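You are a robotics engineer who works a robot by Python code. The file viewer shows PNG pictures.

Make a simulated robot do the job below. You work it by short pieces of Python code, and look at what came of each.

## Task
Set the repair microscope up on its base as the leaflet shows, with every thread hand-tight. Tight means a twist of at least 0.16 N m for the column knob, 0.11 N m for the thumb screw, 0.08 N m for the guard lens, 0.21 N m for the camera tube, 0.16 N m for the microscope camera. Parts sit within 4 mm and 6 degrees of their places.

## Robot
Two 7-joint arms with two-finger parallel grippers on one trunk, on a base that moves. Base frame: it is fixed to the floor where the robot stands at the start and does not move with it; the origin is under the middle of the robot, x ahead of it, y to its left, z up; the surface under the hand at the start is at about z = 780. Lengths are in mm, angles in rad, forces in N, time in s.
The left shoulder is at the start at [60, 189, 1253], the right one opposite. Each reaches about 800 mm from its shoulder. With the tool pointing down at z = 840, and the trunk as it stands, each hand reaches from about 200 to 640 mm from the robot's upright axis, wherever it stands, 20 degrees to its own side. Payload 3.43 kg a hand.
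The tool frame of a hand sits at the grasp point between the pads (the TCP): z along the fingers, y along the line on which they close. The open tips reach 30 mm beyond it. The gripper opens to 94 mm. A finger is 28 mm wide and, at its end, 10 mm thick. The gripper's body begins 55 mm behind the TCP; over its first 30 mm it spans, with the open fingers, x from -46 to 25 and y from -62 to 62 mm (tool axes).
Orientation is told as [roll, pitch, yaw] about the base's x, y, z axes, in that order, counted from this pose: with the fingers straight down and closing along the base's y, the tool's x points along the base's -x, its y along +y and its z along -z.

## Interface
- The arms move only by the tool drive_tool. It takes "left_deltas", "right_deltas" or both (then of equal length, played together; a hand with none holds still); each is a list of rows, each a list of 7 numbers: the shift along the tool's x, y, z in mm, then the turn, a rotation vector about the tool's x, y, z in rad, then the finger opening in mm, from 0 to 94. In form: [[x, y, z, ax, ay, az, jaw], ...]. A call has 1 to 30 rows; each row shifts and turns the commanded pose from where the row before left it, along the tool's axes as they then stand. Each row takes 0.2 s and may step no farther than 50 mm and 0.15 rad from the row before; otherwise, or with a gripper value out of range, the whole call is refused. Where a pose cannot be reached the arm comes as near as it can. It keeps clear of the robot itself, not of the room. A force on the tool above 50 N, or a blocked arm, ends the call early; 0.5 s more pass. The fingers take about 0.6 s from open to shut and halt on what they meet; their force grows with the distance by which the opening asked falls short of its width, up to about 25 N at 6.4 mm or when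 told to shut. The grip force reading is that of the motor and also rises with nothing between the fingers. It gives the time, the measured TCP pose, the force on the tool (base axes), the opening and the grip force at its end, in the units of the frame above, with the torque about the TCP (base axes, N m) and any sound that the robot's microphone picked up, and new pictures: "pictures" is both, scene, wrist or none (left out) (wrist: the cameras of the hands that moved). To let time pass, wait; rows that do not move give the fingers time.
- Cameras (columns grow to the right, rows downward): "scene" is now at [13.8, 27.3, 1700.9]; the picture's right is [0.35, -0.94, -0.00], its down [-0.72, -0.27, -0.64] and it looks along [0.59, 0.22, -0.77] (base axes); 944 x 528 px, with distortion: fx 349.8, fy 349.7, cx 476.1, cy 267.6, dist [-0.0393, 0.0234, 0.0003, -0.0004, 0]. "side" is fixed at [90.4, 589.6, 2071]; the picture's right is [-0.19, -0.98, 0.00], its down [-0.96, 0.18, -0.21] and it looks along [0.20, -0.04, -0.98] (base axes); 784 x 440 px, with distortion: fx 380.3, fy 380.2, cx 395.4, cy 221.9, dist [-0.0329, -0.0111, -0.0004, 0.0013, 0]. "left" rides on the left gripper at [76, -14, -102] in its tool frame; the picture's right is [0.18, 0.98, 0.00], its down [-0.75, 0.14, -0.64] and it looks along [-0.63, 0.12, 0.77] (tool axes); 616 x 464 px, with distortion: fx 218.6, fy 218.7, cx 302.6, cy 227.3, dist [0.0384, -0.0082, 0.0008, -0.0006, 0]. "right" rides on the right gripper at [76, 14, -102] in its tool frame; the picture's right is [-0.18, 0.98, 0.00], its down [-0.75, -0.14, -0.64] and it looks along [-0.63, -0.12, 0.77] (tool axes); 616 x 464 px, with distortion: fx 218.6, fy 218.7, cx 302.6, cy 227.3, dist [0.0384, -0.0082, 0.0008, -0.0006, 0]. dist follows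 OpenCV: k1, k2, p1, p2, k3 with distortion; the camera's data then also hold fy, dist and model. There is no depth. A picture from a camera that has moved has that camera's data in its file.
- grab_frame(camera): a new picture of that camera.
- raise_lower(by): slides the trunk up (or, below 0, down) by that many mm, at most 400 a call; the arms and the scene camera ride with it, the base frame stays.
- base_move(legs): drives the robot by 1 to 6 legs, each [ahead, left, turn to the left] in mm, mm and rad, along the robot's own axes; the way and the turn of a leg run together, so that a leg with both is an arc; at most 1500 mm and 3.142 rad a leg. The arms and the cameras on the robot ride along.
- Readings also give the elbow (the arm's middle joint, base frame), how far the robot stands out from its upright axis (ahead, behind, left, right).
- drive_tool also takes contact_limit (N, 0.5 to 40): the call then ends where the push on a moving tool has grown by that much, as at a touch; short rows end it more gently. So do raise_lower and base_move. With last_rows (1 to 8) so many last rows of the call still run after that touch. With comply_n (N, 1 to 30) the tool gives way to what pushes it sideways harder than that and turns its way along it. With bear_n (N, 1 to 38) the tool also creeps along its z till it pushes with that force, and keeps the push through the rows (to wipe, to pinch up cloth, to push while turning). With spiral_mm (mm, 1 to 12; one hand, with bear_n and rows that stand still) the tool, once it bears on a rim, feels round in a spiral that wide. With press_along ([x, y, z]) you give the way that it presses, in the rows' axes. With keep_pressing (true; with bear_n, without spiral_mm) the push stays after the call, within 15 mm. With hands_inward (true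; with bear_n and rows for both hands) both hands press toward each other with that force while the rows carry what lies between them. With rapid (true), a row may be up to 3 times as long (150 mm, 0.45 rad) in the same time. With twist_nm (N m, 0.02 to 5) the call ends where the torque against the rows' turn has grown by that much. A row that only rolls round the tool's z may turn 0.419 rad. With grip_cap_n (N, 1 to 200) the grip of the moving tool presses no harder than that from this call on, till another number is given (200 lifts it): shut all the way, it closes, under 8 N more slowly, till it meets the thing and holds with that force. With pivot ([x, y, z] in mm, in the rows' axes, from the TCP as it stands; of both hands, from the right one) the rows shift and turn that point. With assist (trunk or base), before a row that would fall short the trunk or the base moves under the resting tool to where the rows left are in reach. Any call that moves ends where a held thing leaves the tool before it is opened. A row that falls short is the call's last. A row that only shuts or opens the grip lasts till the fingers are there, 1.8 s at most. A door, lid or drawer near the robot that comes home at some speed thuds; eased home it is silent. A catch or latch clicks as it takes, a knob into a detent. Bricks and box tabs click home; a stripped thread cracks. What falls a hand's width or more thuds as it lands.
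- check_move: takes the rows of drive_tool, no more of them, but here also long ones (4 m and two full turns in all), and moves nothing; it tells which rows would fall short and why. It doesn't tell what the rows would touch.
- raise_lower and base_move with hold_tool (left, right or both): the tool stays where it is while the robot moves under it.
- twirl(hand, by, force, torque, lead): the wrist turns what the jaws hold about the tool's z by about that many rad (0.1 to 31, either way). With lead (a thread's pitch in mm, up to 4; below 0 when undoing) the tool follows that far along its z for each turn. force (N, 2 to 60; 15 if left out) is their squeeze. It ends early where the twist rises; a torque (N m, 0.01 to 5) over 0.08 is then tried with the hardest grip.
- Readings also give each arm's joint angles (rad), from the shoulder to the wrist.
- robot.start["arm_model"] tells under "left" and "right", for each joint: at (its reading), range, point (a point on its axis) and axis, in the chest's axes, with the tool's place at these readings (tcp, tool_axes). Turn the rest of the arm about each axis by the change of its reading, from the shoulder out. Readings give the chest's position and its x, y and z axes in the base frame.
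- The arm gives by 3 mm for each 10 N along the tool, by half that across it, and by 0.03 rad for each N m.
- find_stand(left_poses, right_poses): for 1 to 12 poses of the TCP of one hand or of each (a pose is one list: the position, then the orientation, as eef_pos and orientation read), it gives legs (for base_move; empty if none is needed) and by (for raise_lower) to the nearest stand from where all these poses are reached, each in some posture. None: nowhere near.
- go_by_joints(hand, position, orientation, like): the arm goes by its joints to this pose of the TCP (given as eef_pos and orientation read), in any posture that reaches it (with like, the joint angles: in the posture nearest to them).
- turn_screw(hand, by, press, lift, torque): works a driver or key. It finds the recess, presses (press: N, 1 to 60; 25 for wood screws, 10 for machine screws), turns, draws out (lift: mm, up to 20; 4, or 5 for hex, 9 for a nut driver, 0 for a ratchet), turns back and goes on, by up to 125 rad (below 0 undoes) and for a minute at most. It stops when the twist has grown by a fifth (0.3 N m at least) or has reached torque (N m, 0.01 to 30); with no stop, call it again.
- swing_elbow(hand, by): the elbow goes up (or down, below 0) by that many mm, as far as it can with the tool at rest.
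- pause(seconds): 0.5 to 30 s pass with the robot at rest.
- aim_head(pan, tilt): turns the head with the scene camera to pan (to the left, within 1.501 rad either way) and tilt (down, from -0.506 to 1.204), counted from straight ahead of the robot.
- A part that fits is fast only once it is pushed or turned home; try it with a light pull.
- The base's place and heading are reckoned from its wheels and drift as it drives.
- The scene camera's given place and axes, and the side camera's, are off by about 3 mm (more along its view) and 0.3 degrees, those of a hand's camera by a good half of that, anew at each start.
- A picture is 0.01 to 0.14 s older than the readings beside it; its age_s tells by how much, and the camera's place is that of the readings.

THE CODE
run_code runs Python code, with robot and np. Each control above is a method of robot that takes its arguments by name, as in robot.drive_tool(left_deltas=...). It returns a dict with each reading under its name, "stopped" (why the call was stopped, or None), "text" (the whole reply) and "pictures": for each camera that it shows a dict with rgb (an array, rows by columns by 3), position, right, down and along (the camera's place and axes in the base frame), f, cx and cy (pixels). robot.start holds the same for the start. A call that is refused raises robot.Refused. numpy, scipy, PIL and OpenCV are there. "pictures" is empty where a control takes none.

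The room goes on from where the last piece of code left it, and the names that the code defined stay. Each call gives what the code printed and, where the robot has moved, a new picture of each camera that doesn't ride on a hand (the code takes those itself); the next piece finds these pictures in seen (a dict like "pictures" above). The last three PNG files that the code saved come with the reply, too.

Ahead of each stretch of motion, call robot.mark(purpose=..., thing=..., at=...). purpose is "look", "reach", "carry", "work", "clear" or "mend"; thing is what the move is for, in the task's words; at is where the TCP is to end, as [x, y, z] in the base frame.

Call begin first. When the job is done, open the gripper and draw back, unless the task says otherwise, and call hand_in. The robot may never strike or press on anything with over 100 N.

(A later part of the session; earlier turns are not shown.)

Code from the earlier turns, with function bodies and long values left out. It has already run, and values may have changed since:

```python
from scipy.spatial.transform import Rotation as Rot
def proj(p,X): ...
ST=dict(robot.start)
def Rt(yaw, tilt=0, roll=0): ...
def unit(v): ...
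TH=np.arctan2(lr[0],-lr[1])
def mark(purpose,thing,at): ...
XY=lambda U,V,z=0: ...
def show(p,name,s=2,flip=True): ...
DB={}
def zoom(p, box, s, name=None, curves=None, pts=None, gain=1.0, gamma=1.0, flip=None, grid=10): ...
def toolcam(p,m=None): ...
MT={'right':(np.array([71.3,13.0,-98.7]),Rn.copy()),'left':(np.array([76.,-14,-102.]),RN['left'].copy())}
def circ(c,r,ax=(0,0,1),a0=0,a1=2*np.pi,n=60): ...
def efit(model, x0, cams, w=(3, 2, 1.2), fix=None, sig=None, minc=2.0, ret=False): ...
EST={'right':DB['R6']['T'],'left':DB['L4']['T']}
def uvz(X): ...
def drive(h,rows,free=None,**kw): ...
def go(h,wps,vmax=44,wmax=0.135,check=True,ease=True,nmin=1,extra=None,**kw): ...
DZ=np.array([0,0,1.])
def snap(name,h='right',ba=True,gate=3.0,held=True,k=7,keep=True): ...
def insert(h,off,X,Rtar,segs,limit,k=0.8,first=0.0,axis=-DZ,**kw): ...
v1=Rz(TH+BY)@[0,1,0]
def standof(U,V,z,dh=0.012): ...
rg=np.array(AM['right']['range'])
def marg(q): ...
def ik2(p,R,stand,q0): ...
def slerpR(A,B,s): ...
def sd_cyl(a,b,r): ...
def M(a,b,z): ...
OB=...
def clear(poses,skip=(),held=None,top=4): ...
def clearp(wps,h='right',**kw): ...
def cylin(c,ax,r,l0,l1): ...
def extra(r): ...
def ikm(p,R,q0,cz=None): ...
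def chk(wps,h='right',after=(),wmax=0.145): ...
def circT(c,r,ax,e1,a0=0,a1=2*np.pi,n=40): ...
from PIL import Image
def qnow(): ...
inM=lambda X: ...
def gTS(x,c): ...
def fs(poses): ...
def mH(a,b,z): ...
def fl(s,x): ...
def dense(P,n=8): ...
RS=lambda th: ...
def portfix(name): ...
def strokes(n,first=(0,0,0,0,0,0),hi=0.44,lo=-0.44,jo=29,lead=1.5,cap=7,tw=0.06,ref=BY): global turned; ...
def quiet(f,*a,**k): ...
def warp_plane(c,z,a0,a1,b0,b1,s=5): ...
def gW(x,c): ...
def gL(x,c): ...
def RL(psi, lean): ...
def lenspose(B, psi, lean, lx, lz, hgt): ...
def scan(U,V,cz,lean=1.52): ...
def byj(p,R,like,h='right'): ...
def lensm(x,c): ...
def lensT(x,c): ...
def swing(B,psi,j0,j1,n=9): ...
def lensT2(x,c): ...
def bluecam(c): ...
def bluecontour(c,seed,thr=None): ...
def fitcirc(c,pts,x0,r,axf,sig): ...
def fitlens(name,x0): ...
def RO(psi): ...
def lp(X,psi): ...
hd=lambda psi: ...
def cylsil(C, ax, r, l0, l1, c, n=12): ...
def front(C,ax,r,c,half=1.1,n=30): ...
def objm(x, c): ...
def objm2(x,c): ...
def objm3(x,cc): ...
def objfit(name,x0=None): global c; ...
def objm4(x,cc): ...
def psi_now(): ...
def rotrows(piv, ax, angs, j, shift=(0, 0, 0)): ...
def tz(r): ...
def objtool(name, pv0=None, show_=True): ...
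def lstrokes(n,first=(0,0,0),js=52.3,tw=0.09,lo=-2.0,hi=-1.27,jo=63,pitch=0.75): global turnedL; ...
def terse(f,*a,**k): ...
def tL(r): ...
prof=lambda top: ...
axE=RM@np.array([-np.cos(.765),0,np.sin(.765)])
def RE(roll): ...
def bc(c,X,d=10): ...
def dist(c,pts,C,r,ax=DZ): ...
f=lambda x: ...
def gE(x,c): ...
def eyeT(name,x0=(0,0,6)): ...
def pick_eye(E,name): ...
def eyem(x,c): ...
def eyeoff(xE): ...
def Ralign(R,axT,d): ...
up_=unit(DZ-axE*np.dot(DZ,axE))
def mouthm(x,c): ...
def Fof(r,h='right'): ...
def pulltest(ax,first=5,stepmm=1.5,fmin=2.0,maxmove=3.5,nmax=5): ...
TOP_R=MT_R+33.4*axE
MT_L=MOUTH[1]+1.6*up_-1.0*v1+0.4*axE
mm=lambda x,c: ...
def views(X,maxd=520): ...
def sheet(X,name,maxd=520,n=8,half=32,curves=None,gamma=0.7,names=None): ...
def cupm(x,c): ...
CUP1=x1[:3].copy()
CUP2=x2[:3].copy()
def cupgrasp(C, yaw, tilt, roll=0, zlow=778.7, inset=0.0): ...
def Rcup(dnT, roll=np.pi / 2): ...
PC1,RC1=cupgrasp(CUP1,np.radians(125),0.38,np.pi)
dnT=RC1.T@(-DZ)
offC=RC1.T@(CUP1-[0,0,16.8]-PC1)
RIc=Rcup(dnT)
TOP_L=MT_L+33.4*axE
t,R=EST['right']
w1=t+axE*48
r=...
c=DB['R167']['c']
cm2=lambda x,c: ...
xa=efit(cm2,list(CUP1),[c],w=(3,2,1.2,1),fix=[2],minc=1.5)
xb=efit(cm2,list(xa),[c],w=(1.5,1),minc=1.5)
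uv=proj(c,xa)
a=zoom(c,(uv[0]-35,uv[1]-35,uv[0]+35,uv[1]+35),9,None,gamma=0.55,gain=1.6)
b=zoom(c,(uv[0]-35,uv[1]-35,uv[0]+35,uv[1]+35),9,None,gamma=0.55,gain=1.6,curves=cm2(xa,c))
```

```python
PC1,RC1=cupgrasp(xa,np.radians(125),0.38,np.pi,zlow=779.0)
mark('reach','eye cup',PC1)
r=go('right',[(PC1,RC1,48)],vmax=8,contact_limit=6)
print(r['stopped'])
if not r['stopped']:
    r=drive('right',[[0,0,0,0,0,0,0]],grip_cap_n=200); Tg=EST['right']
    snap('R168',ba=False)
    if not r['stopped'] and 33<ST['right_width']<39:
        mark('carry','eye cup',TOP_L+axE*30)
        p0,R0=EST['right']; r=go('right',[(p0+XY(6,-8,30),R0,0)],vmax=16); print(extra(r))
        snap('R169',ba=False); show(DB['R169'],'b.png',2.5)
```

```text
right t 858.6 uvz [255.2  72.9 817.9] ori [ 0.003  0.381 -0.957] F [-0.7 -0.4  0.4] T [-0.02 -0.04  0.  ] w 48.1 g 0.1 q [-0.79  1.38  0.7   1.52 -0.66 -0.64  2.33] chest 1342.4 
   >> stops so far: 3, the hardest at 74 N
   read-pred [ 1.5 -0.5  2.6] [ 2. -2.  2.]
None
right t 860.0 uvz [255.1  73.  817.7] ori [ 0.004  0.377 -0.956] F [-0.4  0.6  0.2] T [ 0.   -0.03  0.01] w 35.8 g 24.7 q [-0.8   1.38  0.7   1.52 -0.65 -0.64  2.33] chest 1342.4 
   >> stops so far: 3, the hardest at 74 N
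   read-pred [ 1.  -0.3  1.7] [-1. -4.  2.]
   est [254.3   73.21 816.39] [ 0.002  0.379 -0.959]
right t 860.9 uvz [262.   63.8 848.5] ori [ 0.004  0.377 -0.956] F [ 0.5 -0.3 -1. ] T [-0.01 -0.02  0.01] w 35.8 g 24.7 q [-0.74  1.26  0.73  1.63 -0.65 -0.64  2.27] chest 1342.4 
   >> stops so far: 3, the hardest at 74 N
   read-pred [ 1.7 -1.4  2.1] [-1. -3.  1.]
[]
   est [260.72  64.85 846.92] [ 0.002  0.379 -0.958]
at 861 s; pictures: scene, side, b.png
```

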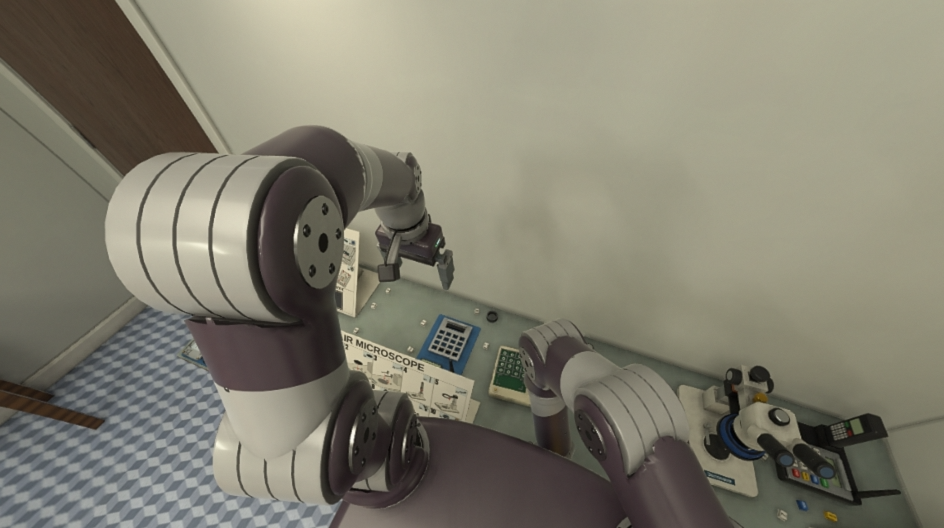

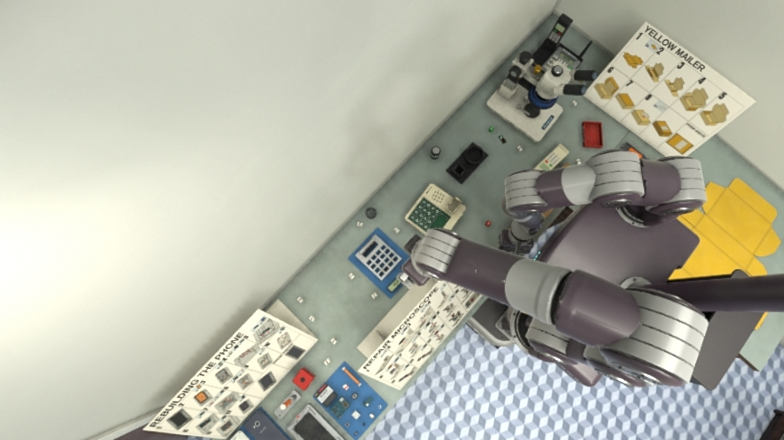

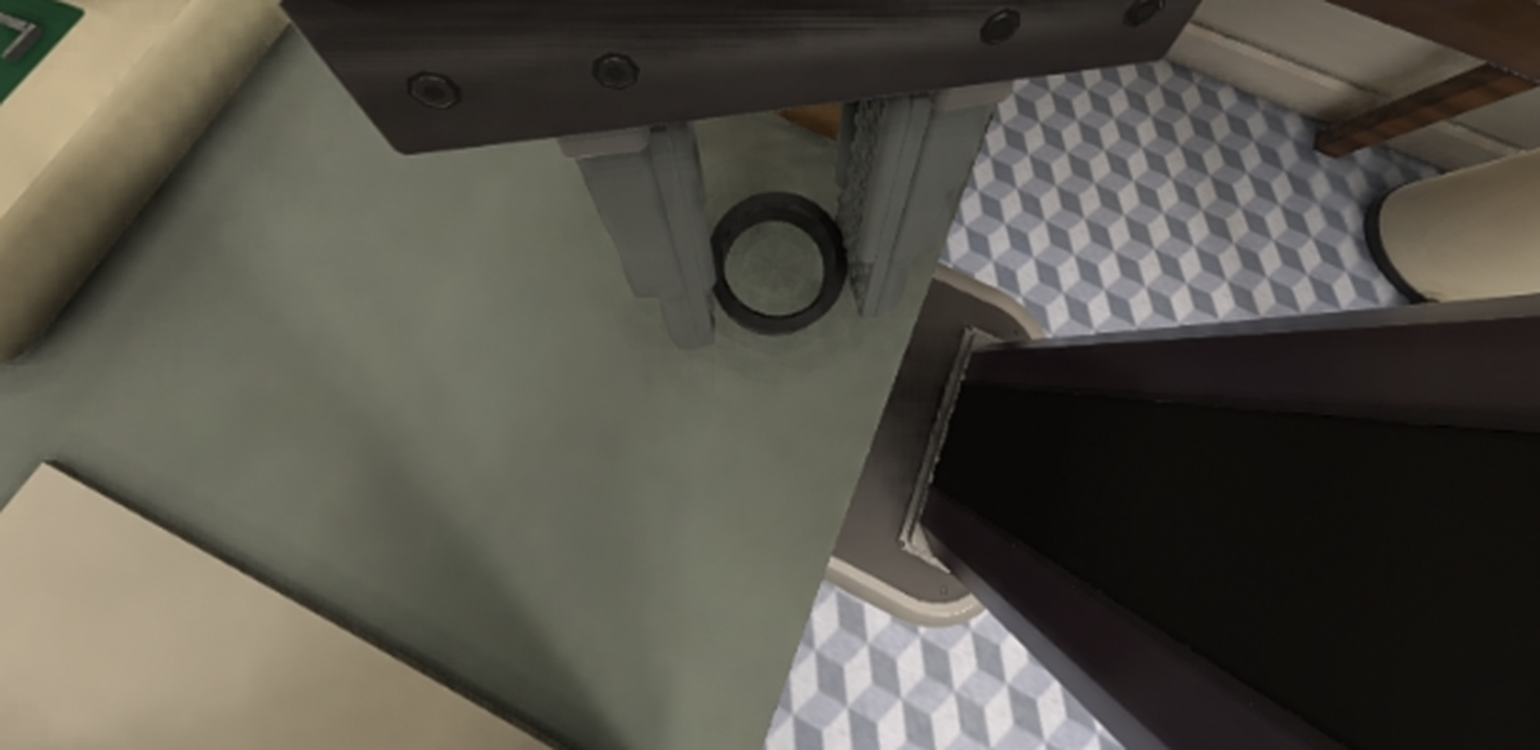

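```python
ct=toolcam(DB['R169'],MT['right'])
dnT=Tg[1].T@(-DZ); top0=Tg[1].T@(xa-Tg[0]); print(dnT,top0)
def cupT(x,c):
    ax=unit([np.sin(x[3]),x[4],np.cos(x[3])]); C=np.array(x[:3]); e=np.array([1.,0,0])
    return [circT(C,18.5,ax,e,-1.1,1.1,24),circT(C,18.5,ax,e,np.pi-1.1,np.pi+1.1,24),circT(C+ax*15.9,x[5],ax,e,n=50)]
x0=[*top0,np.arcsin(dnT[0]),dnT[1],14.15]
for fix in ([3,4,5],[5],[3,4]):
    xC=efit(cupT,x0,[ct],w=(3,2,1.2,1),fix=fix)
xC=efit(cupT,x0,[ct],w=(3,2,1.2,1),fix=[5])
uv=proj(ct,xC[:3])
a=zoom(ct,(uv[0]-38,uv[1]-38,uv[0]+38,uv[1]+38),9,None,gamma=0.55,gain=1.6); b=zoom(ct,(uv[0]-38,uv[1]-38,uv[0]+38,uv[1]+38),9,None,gamma=0.55,gain=1.6,curves=cupT(xC,ct))
Image.fromarray(np.hstack([np.array(a),np.array(b)])).save('a.png')
```

```text
[-0.37  -0.001  0.929] [-2.897 -0.434 23.163]
   fit [-3.169  0.116 23.698 -0.379 -0.001 14.15 ] n 81 med 0.15
   fit [-2.806  0.428 23.54  -0.398 -0.023 14.15 ] n 85 med 0.14
   fit [-3.289  0.115 23.95  -0.379 -0.001 14.296] n 81 med 0.07
   fit [-2.806  0.428 23.54  -0.398 -0.023 14.15 ] n 85 med 0.14
at 861 s; pictures: a.png
```

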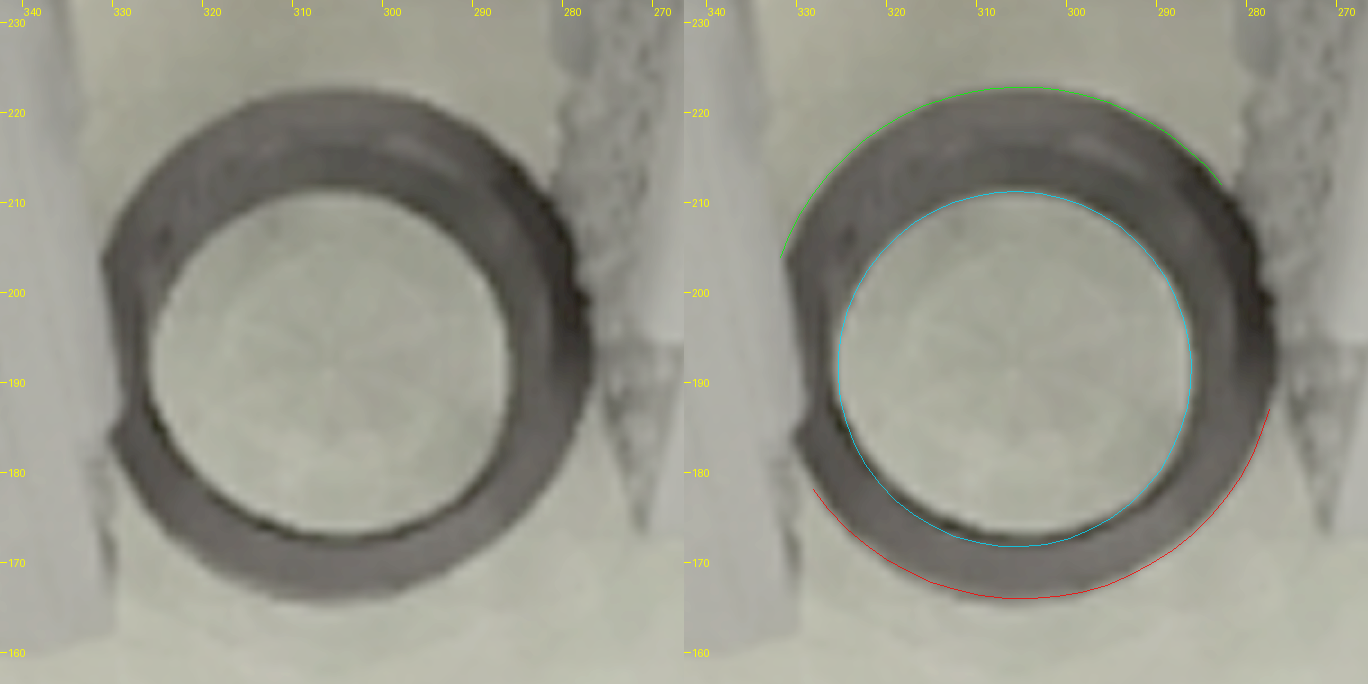

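```python
xC=efit(cupT,x0,[ct],w=(3,2,1.2,1),fix=[3,4]); dnT=unit([np.sin(xC[3]),xC[4],np.cos(xC[3])]); offC=xC[:3]+16.8*dnT
c=DB['R166']['c']
lensm=lambda T:(lambda x,c:[circT(T+x[0]*up_+x[1]*v1+x[2]*axE,9.45,axE,DZ,n=40)])
xl=efit(lensm(TOP_L),[0,0,0],[c],w=(2.5,1.5,1),fix=[2]); xr=efit(lensm(TOP_R),[0,0,0],[c],w=(2.5,1.5,1),fix=[2])
TL=TOP_L+xl[0]*up_+xl[1]*v1
OB.pop('cup1',None)
heldC=cylin(xC[:3],dnT,18.5,0,16.8); RIc=Rcup(dnT)
Ppre=TL+10*axE-RIc@offC
t,R=EST['right']
wp=[(t+XY(35,-70,35),R,0),(XY(330,-260,1040),slerpR(R,RIc,0.6),0),(Ppre+axE*35,RIc,0),(Ppre,RIc,0)]
cl=clearp(wp,held=heldC); ok=chk(wp,after=[(Ppre-20*axE,RIc)])
if ok and cl>8:
    mark('carry','eye cup',Ppre-16*axE)
    r=go('right',wp,vmax=42); print(r['stopped'])
    c=snap('R170',gate=5,k=8,keep=False); show(DB['R170'],'a.png',2.5)
```

```text
fit [-3.289  0.115 23.95  -0.379 -0.001 14.296] n 81 med 0.07
   fit [-0.689 -0.914  0.   ] n 39 med 0.08
   fit [ 0.321 -0.019  0.   ] n 40 med 0.11
   clear: [(('held', 'eyeL'), 10.1, 14), (('fingers', 'eyeL'), 13.9, 14), (('held', 'rack'), 17.3, 0), (('fingers', 'rack'), 25.6, 0)]
  rows 15 k 1 every row is in reach
right t 865.1 uvz [ 398.5 -401.8 1109.4] ori [ 0.846  0.256 -1.219] F [-0.3  0.6 -0.1] T [ 0.01 -0.02  0.  ] w 35.8 g 25.6 q [ 1.31  0.93  0.05  1.94 -2.03 -0.96  2.17] chest 1343.4 
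   >> stops so far: 3, the hardest at 74 N
   read-pred [-0.7 -0.7  0.1] [-2. -3. -1.]
None
R170 {'R116': 8, 'R100': 9, 'R107': 13, 'R48': 9, 'R45': 1, 'R35': 0, 'R39': 7, 'R63': 4}
BA 60 pics 3498 pts med px 0.17 mount [ 72.025  12.999 -99.04 ] [ 0.552 -2.811 -2.643] drift {6: array([7.42 , 3.393, 9.607])}
   R170 inl 12 true-read [-0.4 -0.5 -0.4  2.7 -1.7 -0.5]
   est [ 398.35 -402.78 1108.75] [ 0.843  0.254 -1.221]
at 865 s; pictures: scene, side, a.png
```

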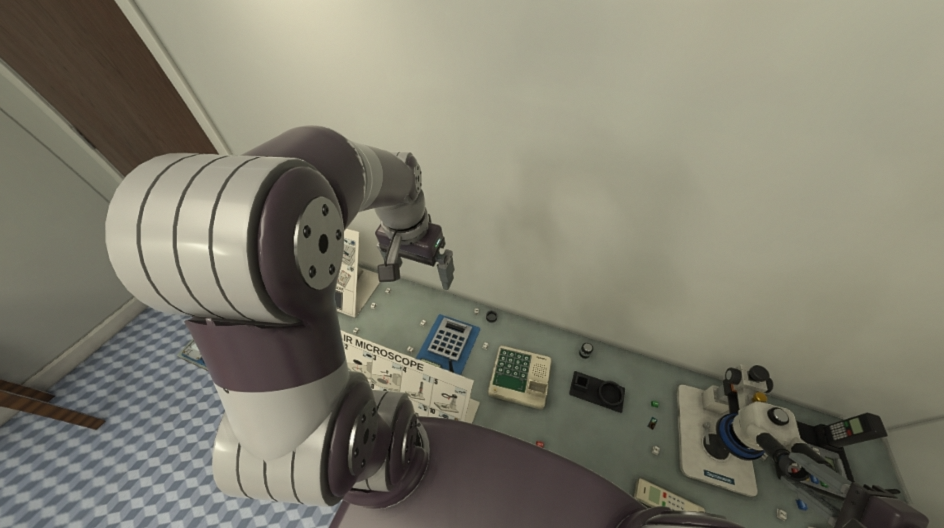

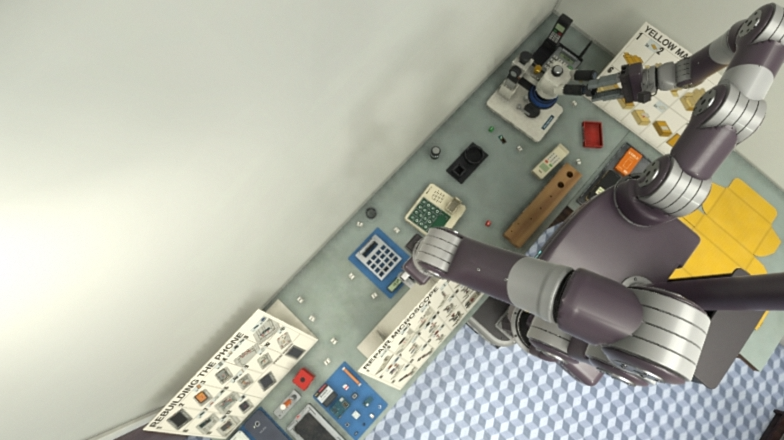

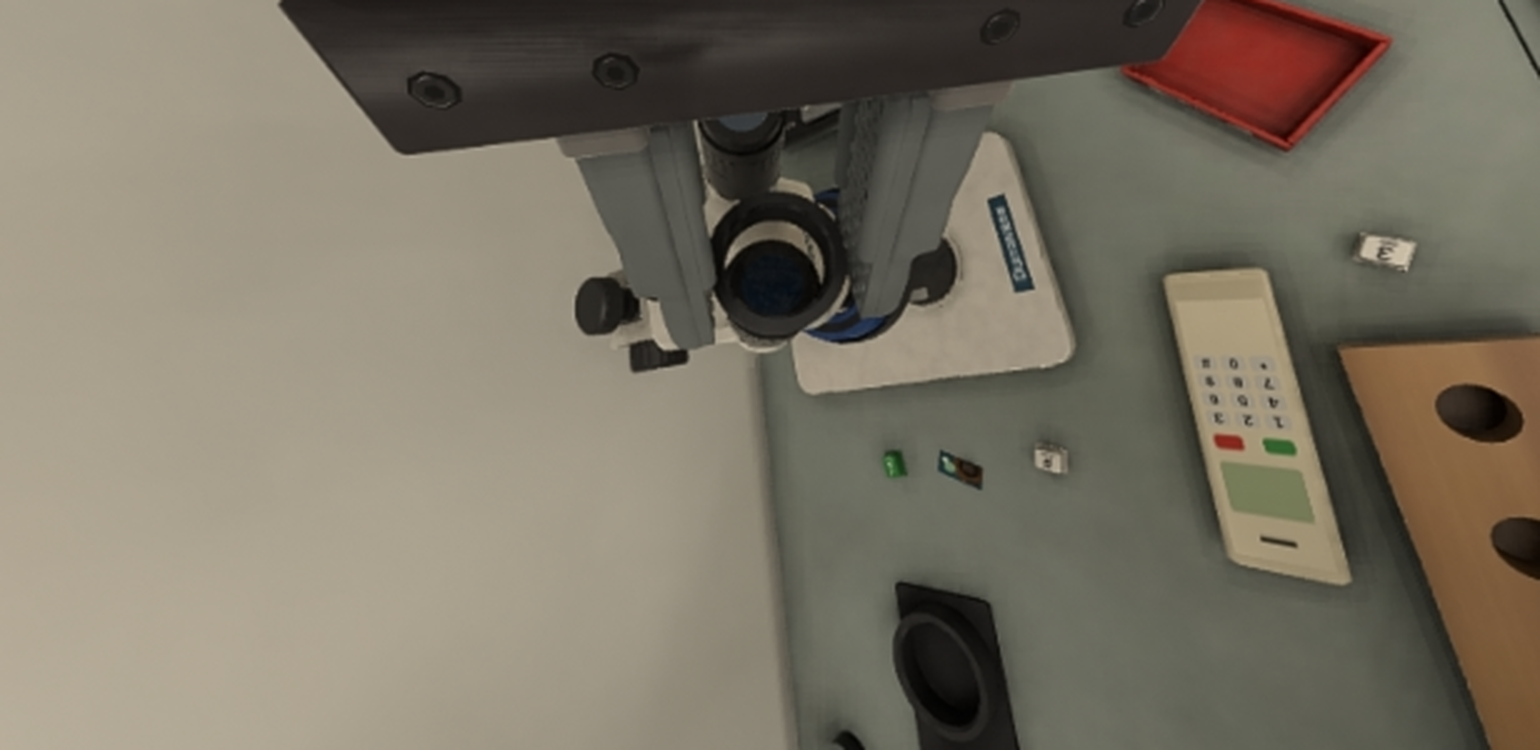

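```python
c=DB['R170']['c']; ct=toolcam(DB['R170'],MT['right']); t,R=EST['right']
uv=proj(c,TL)
box=(uv[0]-38,uv[1]-38,uv[0]+38,uv[1]+42)
cur=[circT(TL,9.45,axE,DZ),circT(TL-axE*1,14,axE,DZ),circT(TL-axE*6.3,15.7,axE,DZ)]+[(t+cv@R.T,3) for cv in cupT(xC,ct)]
a=zoom(c,box,9,None,gamma=0.5,gain=1.6); b=zoom(c,box,9,None,gamma=0.5,gain=1.6,curves=cur)
Image.fromarray(np.hstack([np.array(a),np.array(b)])).save('a.png')
print(np.dot(t+R@offC-TL,axE),np.dot(t+R@offC-TL,up_),np.dot(t+R@offC-TL,v1))
```

```text
10.309196262865067 -1.0509704421838453 -1.8074365281720124
at 865 s; pictures: a.png
```

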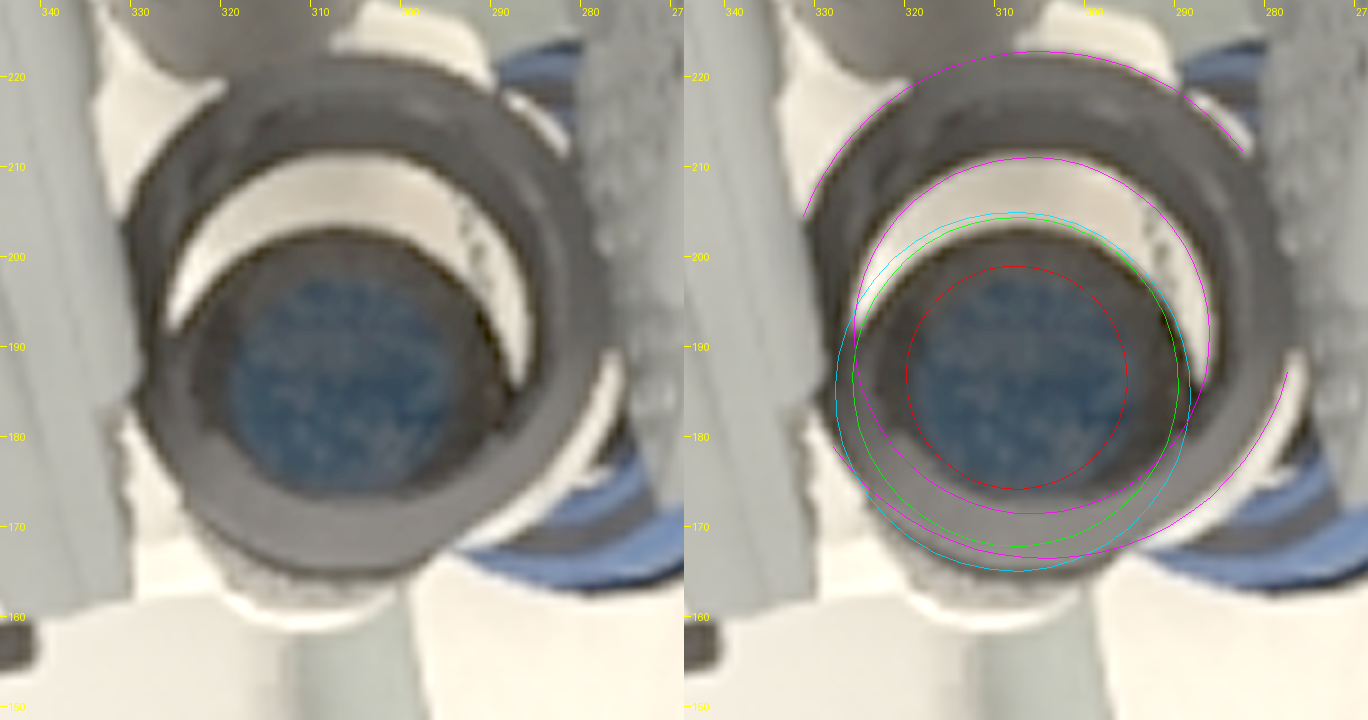

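```python
def eyeout(T): 
    def m(x,c):
        C=T+x[0]*up_+x[1]*v1+x[2]*axE
        return [circT(C-axE*6.3,15.7,axE,-v1,-1.15,1.15,30),circT(C,9.45,axE,-v1,-2.2,2.2,40)]
    return m
xo=efit(eyeout(TL),[-.6,1.2,0],[c],w=(2.5,1.5,1),fix=[2],minc=1.2)
xo1=efit(lambda x,c:eyeout(TL)(x,c)[:1],[-.6,1.2,0],[c],w=(2.5,1.5,1),fix=[2])
tgt=TL+xo[0]*up_+xo[1]*v1
zoom(c,box,9,'a.png',gamma=0.5,gain=1.6,curves=eyeout(TL)(xo,c))
gap=np.dot(t+R@offC-tgt,axE)
if np.hypot(*(xo-xo1)[:2])<0.6:
    mark('carry','eye cup',tgt-6.3*axE-RIc@offC)
    r=insert('right',offC,tgt,RIc,[(3,1.7),(7,1.5)],6,k=0.95,first=gap-6,axis=-axE)
    t,R=EST['right']; d=t+R@offC-tgt; print('depth',-np.dot(d,axE),np.dot(d,up_),np.dot(d,v1)); print(r['stopped'],np.dot(Fof(r),axE),extra(r))
    c=snap('R171',gate=5,k=8,keep=False); zoom(c,box,9,'b.png',gamma=0.5,gain=1.6)
```

```text
fit [-0.577  1.188  0.   ] n 60 med 0.09
   fit [-0.588  1.19   0.   ] n 28 med 0.06
   corr [0.112 3.012 0.342] [0.004 0.003 0.002]
right t 867.6 uvz [ 411.3 -398.1 1097.7] ori [ 0.845  0.266 -1.219] F [-0.2  0.   0.2] T [ 0.   -0.01  0.  ] w 35.8 g 24.9 q [ 1.28  0.96  0.06  1.92 -1.99 -0.94  2.16] chest 1343.4 
   >> heard: snap | stops so far: 3, the hardest at 74 N
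   read-pred [-1.6  1.   2.4] [ 7.  2. -0.]
depth 8.904311258035436 0.15770630634090357 0.16189634100038272
None 0.29493145525049874 ['heard: snap']
R171 {'R116': 10, 'R100': 8, 'R107': 13, 'R48': 6, 'R35': 0, 'R39': 3, 'R45': 4, 'R63': 4}
BA 60 pics 3503 pts med px 0.17 mount [ 71.99   12.992 -99.02 ] [ 0.453 -2.576 -2.591] drift {6: array([7.433, 3.456, 9.74 ])}
   R171 inl 16 true-read [-0.3 -0.4 -0.1  1.5 -0.7 -0.5]
   est [ 411.03 -399.13 1097.22] [ 0.843  0.264 -1.22 ]
at 868 s; pictures: scene, side, a.png, b.png
```

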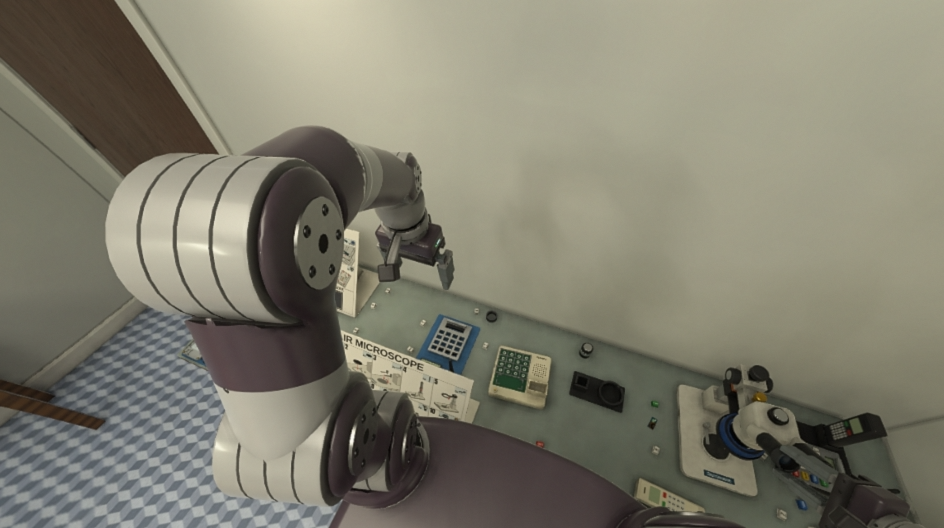

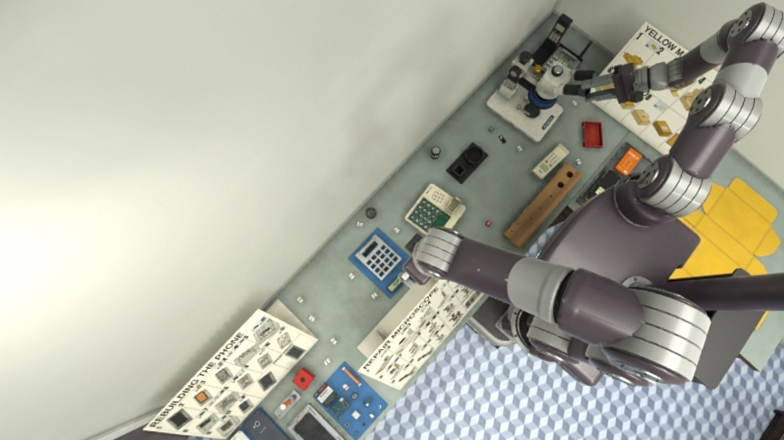

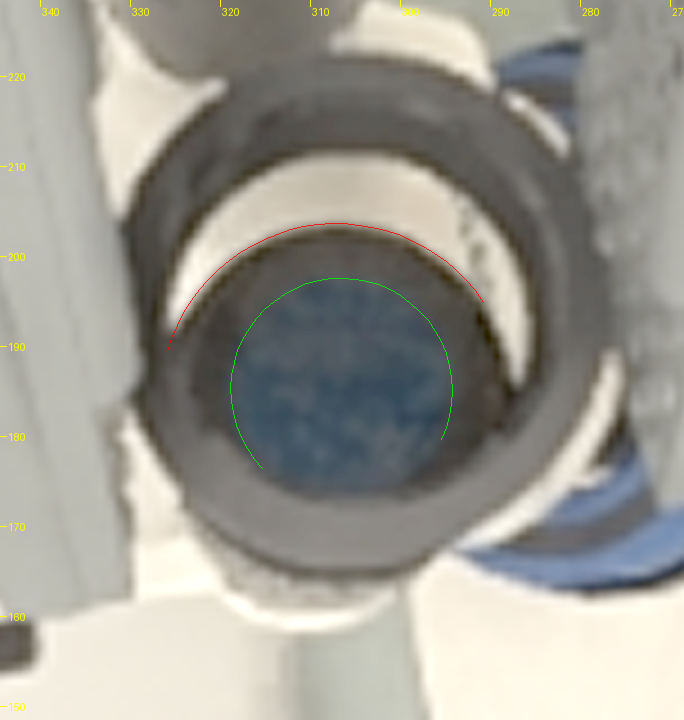

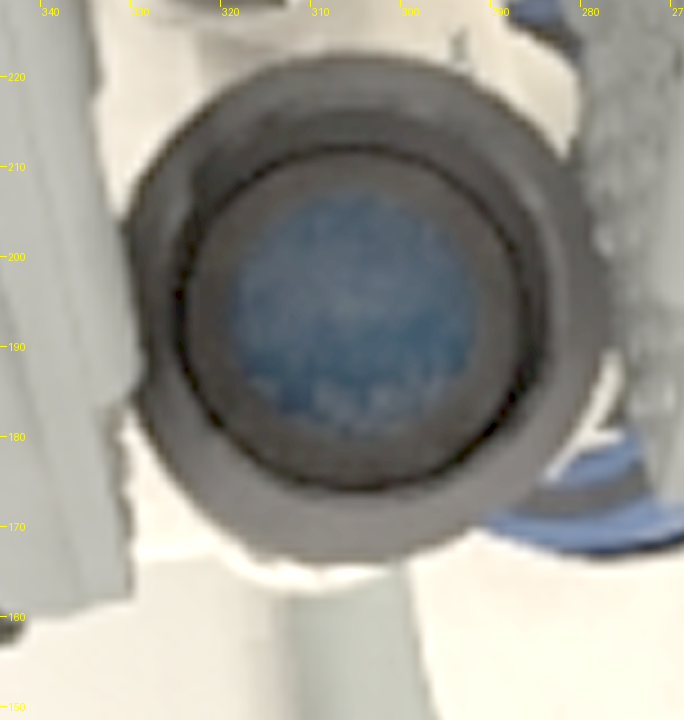

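```python
print(rg.T)
OB['cupL']=sd_cyl(TL-6.3*axE,TL+10.5*axE,18.5)
def ikbest(p,R,stand,seeds=None):
    best=None
    for q0 in (seeds or [[0,.8,.8,1.2,0,-.3,1.5],[.9,.8,.3,1.8,-1.5,-.8,1.8],[-.5,1.2,.5,1,-.3,-.3,2],[.3,.2,.5,1.5,0,.3,0]]):
        q,e=ik2(p,R,stand,np.array(q0,float))
        if best is None or (round(e,1),-marg(q).min())<(round(best[1],1),-marg(best[0]).min()): best=(q,e)
    return best
for yaw in (45,60,75):
  for tilt in (0.38,0.5):
    p,Rg=cupgrasp(CUP2,np.radians(yaw),tilt,np.pi)
    print('yaw',yaw,'tilt',tilt); clear([(p,Rg,50)],skip=('cup2','bench'),top=3)
    for st in ((168,61,1260),(168,61,1220),(168,150,1300),(168,200,1340)):
        q,e=ikbest(p,Rg,standof(*st)); print('   ',st,np.round(q,2),round(e,1))
for tilt in (0.38,0.5):
    dn=np.array([-np.sin(tilt),0,np.cos(tilt)]); Rr=Rcup(dn); P=TOP_R-6.3*axE-Rr@offC
    for st in ((168,61,1240),(168,61,1300),(168,61,1340)):
        for k in (0,45):
            q,e=ikbest(P+k*axE,Rr,standof(*st),[list(qnow())]); print(tilt,st,k,np.round(q,2),round(e,1))
```

```text
[[-2.251 -0.314 -0.454  0.035 -2.862 -2.007 -3.002]
 [ 2.251  2.705  1.658  2.566  2.862  0.96   3.002]]
yaw 45 tilt 0.38
   clear: [(('camera', 'wall'), 3.1, 0), (('fingers', 'wall'), 26.9, 0), (('fingers', 'keypad'), 28.6, 0)]
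    (168, 61, 1260) [-0.68  1.82 -0.18  0.72  0.1   0.4   2.96] 0.0
    (168, 61, 1220) [-0.68  1.64 -0.15  0.93  0.11  0.34  2.95] 0.0
    (168, 150, 1300) [-0.53  1.64  0.15  0.83  0.52  0.18  2.4 ] 0.0
    (168, 200, 1340) [-0.43  1.71  0.22  0.73  0.82  0.17  2.01] 0.0
yaw 45 tilt 0.5
   clear: [(('camera', 'wall'), 15.2, 0), (('housing', 'deskphone'), 24.2, 0), (('fingers', 'wall'), 27.4, 0)]
    (168, 61, 1260) [-0.67  1.67  0.    0.83  0.36  0.14  2.7 ] 0.0
    (168, 61, 1220) [-0.67  1.51  0.05  0.98  0.44  0.12  2.61] 0.0
    (168, 150, 1300) [-0.52  1.52  0.41  0.74  1.69  0.12  1.22] 0.0
    (168, 200, 1340) [-0.42  1.63  0.41  0.69  1.89  0.18  0.93] 0.0
yaw 60 tilt 0.38
   clear: [(('camera', 'wall'), 8.7, 0), (('fingers', 'wall'), 23.0, 0), (('housing', 'wall'), 25.3, 0)]
    (168, 61, 1260) [-0.64  1.8  -0.01  0.51  0.3   0.52  2.51] 0.0
    (168, 61, 1220) [-0.64  1.57  0.09  0.71  0.34  0.45  2.46] 0.0
    (168, 150, 1300) [-0.49  1.65  0.2   0.71  0.66  0.32  1.99] 0.0
    (168, 200, 1340) [-0.39  1.76  0.18  0.67  0.8   0.31  1.75] 0.0
yaw 60 tilt 0.5
   clear: [(('camera', 'wall'), 17.3, 0), (('fingers', 'wall'), 23.4, 0), (('housing', 'deskphone'), 24.2, 0)]
    (168, 61, 1260) [-0.62  1.65  0.15  0.64  0.7   0.31  2.1 ] 0.0
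    (168, 61, 1220) [-0.62  1.46  0.24  0.77  0.76  0.29  2.03] 0.0
    (168, 150, 1300) [-0.46  1.59  0.3   0.75  1.31  0.27  1.33] 0.0
    (168, 200, 1340) [-0.36  1.72  0.26  0.7   1.4   0.31  1.13] 0.0
yaw 75 tilt 0.38
   clear: [(('camera', 'wall'), 18.3, 0), (('housing', 'wall'), 19.7, 0), (('fingers', 'wall'), 22.1, 0)]
    (168, 61, 1260) [-0.6   2.01 -0.21  0.34  0.36  0.73  2.21] 2.4
    (168, 61, 1220) [-0.6   1.65  0.03  0.6   0.43  0.61  2.12] 0.0
    (168, 150, 1300) [-0.45  1.74  0.11  0.63  0.63  0.49  1.76] 0.0
    (168, 200, 1340) [-0.36  1.87  0.07  0.58  0.69  0.49  1.61] 0.0
yaw 75 tilt 0.5
   clear: [(('housing', 'wall'), 22.0, 0), (('fingers', 'wall'), 22.3, 0), (('camera', 'wall'), 22.8, 0)]
    (168, 61, 1260) [-0.57  1.79  0.02  0.53  0.69  0.53  1.87] 0.0
    (168, 61, 1220) [-0.57  1.55  0.15  0.69  0.76  0.48  1.78] 0.0
    (168, 150, 1300) [-0.42  1.7   0.18  0.68  1.01  0.45  1.37] 0.0
    (168, 200, 1340) [-0.32  1.84  0.12  0.62  1.03  0.48  1.25] 0.0
0.38 (168, 61, 1240) 0 [ 1.45  0.68  0.21  1.67 -2.31 -1.21  2.47] 0.0
0.38 (168, 61, 1240) 45 [ 1.53  0.61  0.2   1.67 -2.38 -1.29  2.5 ] 0.0
0.38 (168, 61, 1300) 0 [ 1.45  0.82  0.25  1.62 -2.27 -1.13  2.38] 0.0
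0.38 (168, 61, 1300) 45 [ 1.53  0.75  0.21  1.66 -2.35 -1.19  2.39] 0.0
0.38 (168, 61, 1340) 0 [ 1.45  0.93  0.24  1.58 -2.25 -1.09  2.32] 0.0
0.38 (168, 61, 1340) 45 [ 1.53  0.83  0.25  1.61 -2.33 -1.14  2.34] 0.0
0.5 (168, 61, 1240) 0 [ 1.44  0.76  0.22  1.52 -2.39 -1.34  2.55] 0.0
0.5 (168, 61, 1240) 45 [ 1.51  0.69  0.2   1.54 -2.45 -1.42  2.56] 0.0
0.5 (168, 61, 1300) 0 [ 1.44  0.9   0.23  1.48 -2.37 -1.27  2.47] 0.0
0.5 (168, 61, 1300) 45 [ 1.51  0.82  0.22  1.52 -2.43 -1.33  2.48] 0.0
0.5 (168, 61, 1340) 0 [ 1.44  1.    0.23  1.43 -2.35 -1.22  2.43] 0.0
0.5 (168, 61, 1340) 45 [ 1.51  0.92  0.22  1.48 -2.42 -1.28  2.43] 0.0
at 868 s; pictures: none, as the robot has not moved
```

```python
PORT=M(-108.2,0.86,1047.8); print(uvz(PORT))
CT=XY(674.5,-49.2,821)
for st in ((168,61,1230),(168,61,1300),(168,61,1340),(103.5,61,1340)):
    print(st)
    q,e=ikbest(CT+[0,0,5],Rt(TH),standof(*st),[[0,.8,.6,1.,0,.3,0]]); print('  pick',np.round(q,2),round(e,1))
    for z in (1095,1140,1185):
        q,e=ikbest(np.r_[PORT[:2],z],Rt(TH-.5),standof(*st),[[.7,.5,.6,1.4,0,.3,0]]); print('  port',z,np.round(q,2),round(e,1))
sheet(CT-[0,0,20],'a.png',half=38); print([(n,int(d)) for d,n,uv in views(CT)])
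```

```text
[ 533.718 -414.376 1047.8  ]
(168, 61, 1230)
  pick [-0.16  1.14  0.46  1.09  0.    0.46  0.17] 0.0
  port 1095 [ 0.77  0.58  0.05  1.76 -0.    0.76 -0.25] 0.0
  port 1140 [ 0.77  0.58 -0.13  1.81 -0.    0.88 -0.25] 0.0
  port 1185 [ 0.77  0.54 -0.21  1.83 -0.    0.95 -0.25] 7.9
(168, 61, 1300)
  pick [-0.16  1.42  0.33  0.95  0.    0.44  0.17] 0.0
  port 1095 [ 0.77  0.62  0.27  1.65 -0.    0.6  -0.25] 0.0
  port 1140 [ 0.77  0.58  0.14  1.72 -0.    0.7  -0.25] 0.0
  port 1185 [ 0.77  0.58 -0.03  1.78 -0.    0.81 -0.25] 0.0
(168, 61, 1340)
  pick [-0.16  1.61  0.24  0.83  0.    0.46  0.17] 0.0
  port 1095 [ 0.77  0.67  0.37  1.58 -0.    0.53 -0.25] 0.0
  port 1140 [ 0.77  0.61  0.26  1.66 -0.    0.61 -0.25] 0.0
  port 1185 [ 0.77  0.58  0.13  1.73 -0.    0.71 -0.25] 0.0
(103.5, 61, 1340)
  pick [-0.14  2.12 -0.21  0.34  0.    0.88  0.15] 6.0
  port 1095 [ 0.67  0.86  0.19  1.44 -0.    0.66 -0.16] 0.0
  port 1140 [ 0.67  0.81  0.08  1.51 -0.    0.74 -0.16] 0.0
  port 1185 [ 0.67  0.79 -0.06  1.58 -0.    0.83 -0.16] 0.0
[('R8', 199), ('R7', 202), ('R109', 262), ('R110', 262), ('R6', 277), ('R111', 295), ('R34', 301), ('R108', 316), ('R33', 321), ('R61', 323), ('R5', 330), ('R60', 344), ('R62', 354), ('R40', 357), ('R89', 375), ('R32', 407), ('R4', 452), ('R116', 474), ('R36', 484), ('R132', 485), ('R46', 490), ('R106', 493), ('R51', 493), ('R48', 494), ('R107', 496), ('R65', 497), ('R39', 497), ('R35', 498), ('R117', 503), ('R101', 506), ('R131', 508), ('R63', 508), ('R123', 511), ('R124', 512), ('R115', 512), ('R114', 513), ('R100', 514), ('R122', 518)]
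at 868 s; pictures: a.png
```

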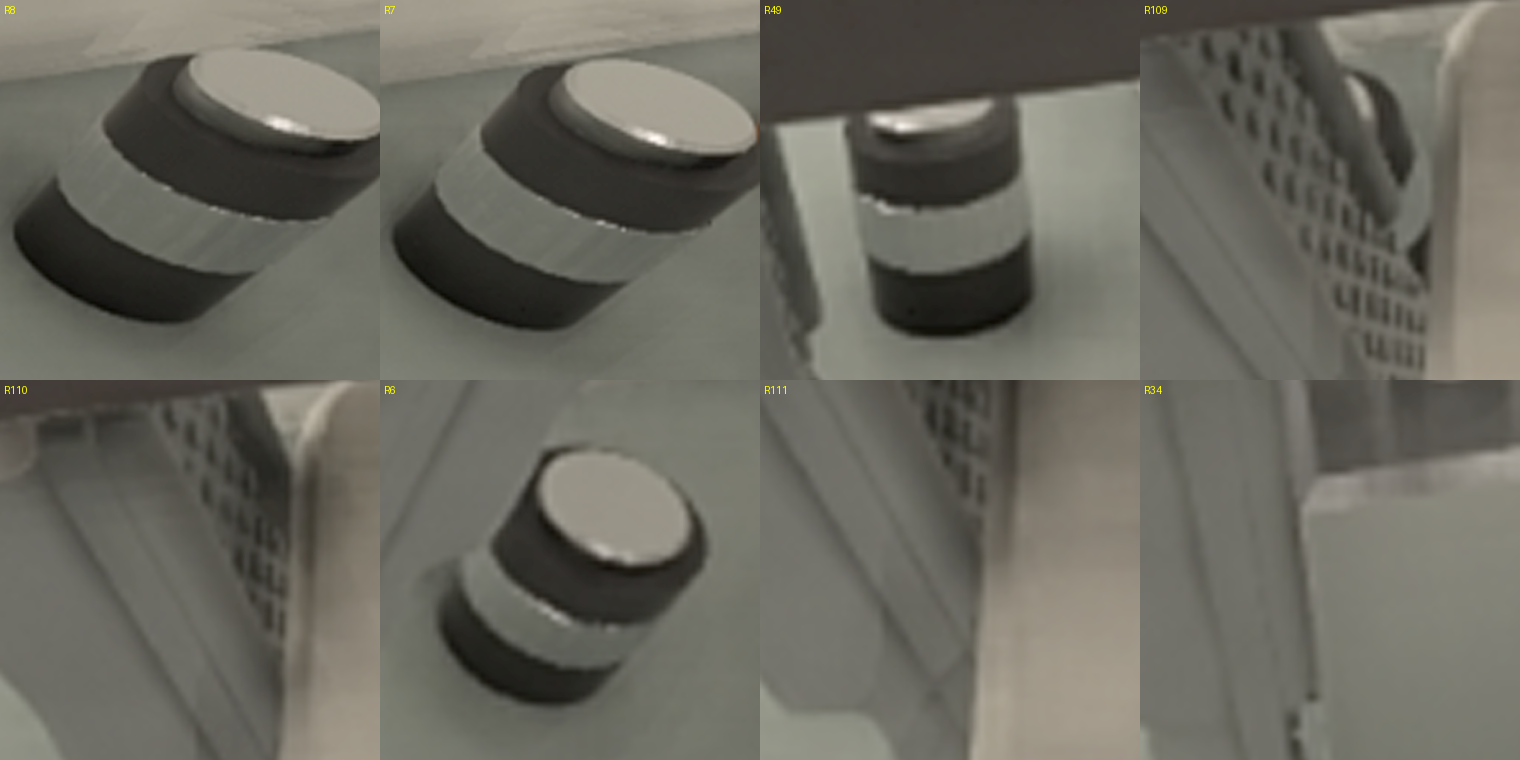

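```python
mark('work','eye cup',EST['right'][0]-1*axE)
d=EST['right'][1].T@(-axE)
r=drive('right',[[*(d*1.5),0,0,0,0]]*2+[[0]*7],contact_limit=7); print(np.dot(Fof(r),axE),extra(r))
t,R=EST['right']; w1=t+axE*36
mark('clear','eye cup',w1)
r=drive('right',[[0,0,0,0,0,0,50]])
r=go('right',[(w1,R,50)],vmax=18); print(extra(r))
c=snap('R172',gate=5,k=8,keep=False); show(DB['R172'],'a.png',2.5)
```

```text
right t 868.3 uvz [ 412.7 -398.5 1095.8] ori [ 0.845  0.266 -1.219] F [-3.5 -0.4  5. ] T [-0.02  0.   -0.05] w 35.8 g 24.9 q [ 1.27  0.96  0.06  1.91 -1.99 -0.94  2.16] chest 1343.5 
   >> stops so far: 3, the hardest at 74 N
   read-pred [-0.4  0.5  0.7] [ 2. -1.  1.]
6.013622509044564 []
right t 869.9 uvz [ 413.1 -398.4 1096.3] ori [ 0.843  0.268 -1.22 ] F [0.  0.9 1. ] T [-0.03 -0.01  0.  ] w 49.7 g 0.0 q [ 1.27  0.96  0.06  1.92 -1.99 -0.94  2.16] chest 1343.1 
   >> stops so far: 3, the hardest at 74 N
   read-pred [0.  0.5 1. ] [ 3.  2. -0.]
right t 871.1 uvz [ 387.2 -400.6 1119. ] ori [ 0.844  0.266 -1.221] F [-0.9 -0.4 -0.3] T [-0.    0.01 -0.06] w 49.7 g 0.0 q [ 1.34  0.89  0.05  1.97 -2.06 -0.97  2.18] chest 1343.1 
   >> stops so far: 3, the hardest at 74 N
   read-pred [-0.   0.2 -1.2] [ 1. -0. -1.]
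[]
R172 {'R116': 10, 'R107': 9, 'R100': 8, 'R48': 7, 'R45': 3, 'R117': 22, 'R35': 0, 'R39': 4}
BA 60 pics 3507 pts med px 0.17 mount [ 72.01   12.999 -99.015] [ 0.539 -2.698 -2.609] drift {6: array([7.388, 3.446, 9.61 ])}
   R172 inl 23 true-read [-0.4 -0.1 -0.2  1.8 -0.5  0.1]
   est [ 386.81 -400.67 1119.11] [ 0.842  0.266 -1.221]
at 871 s; pictures: scene, side, a.png
```

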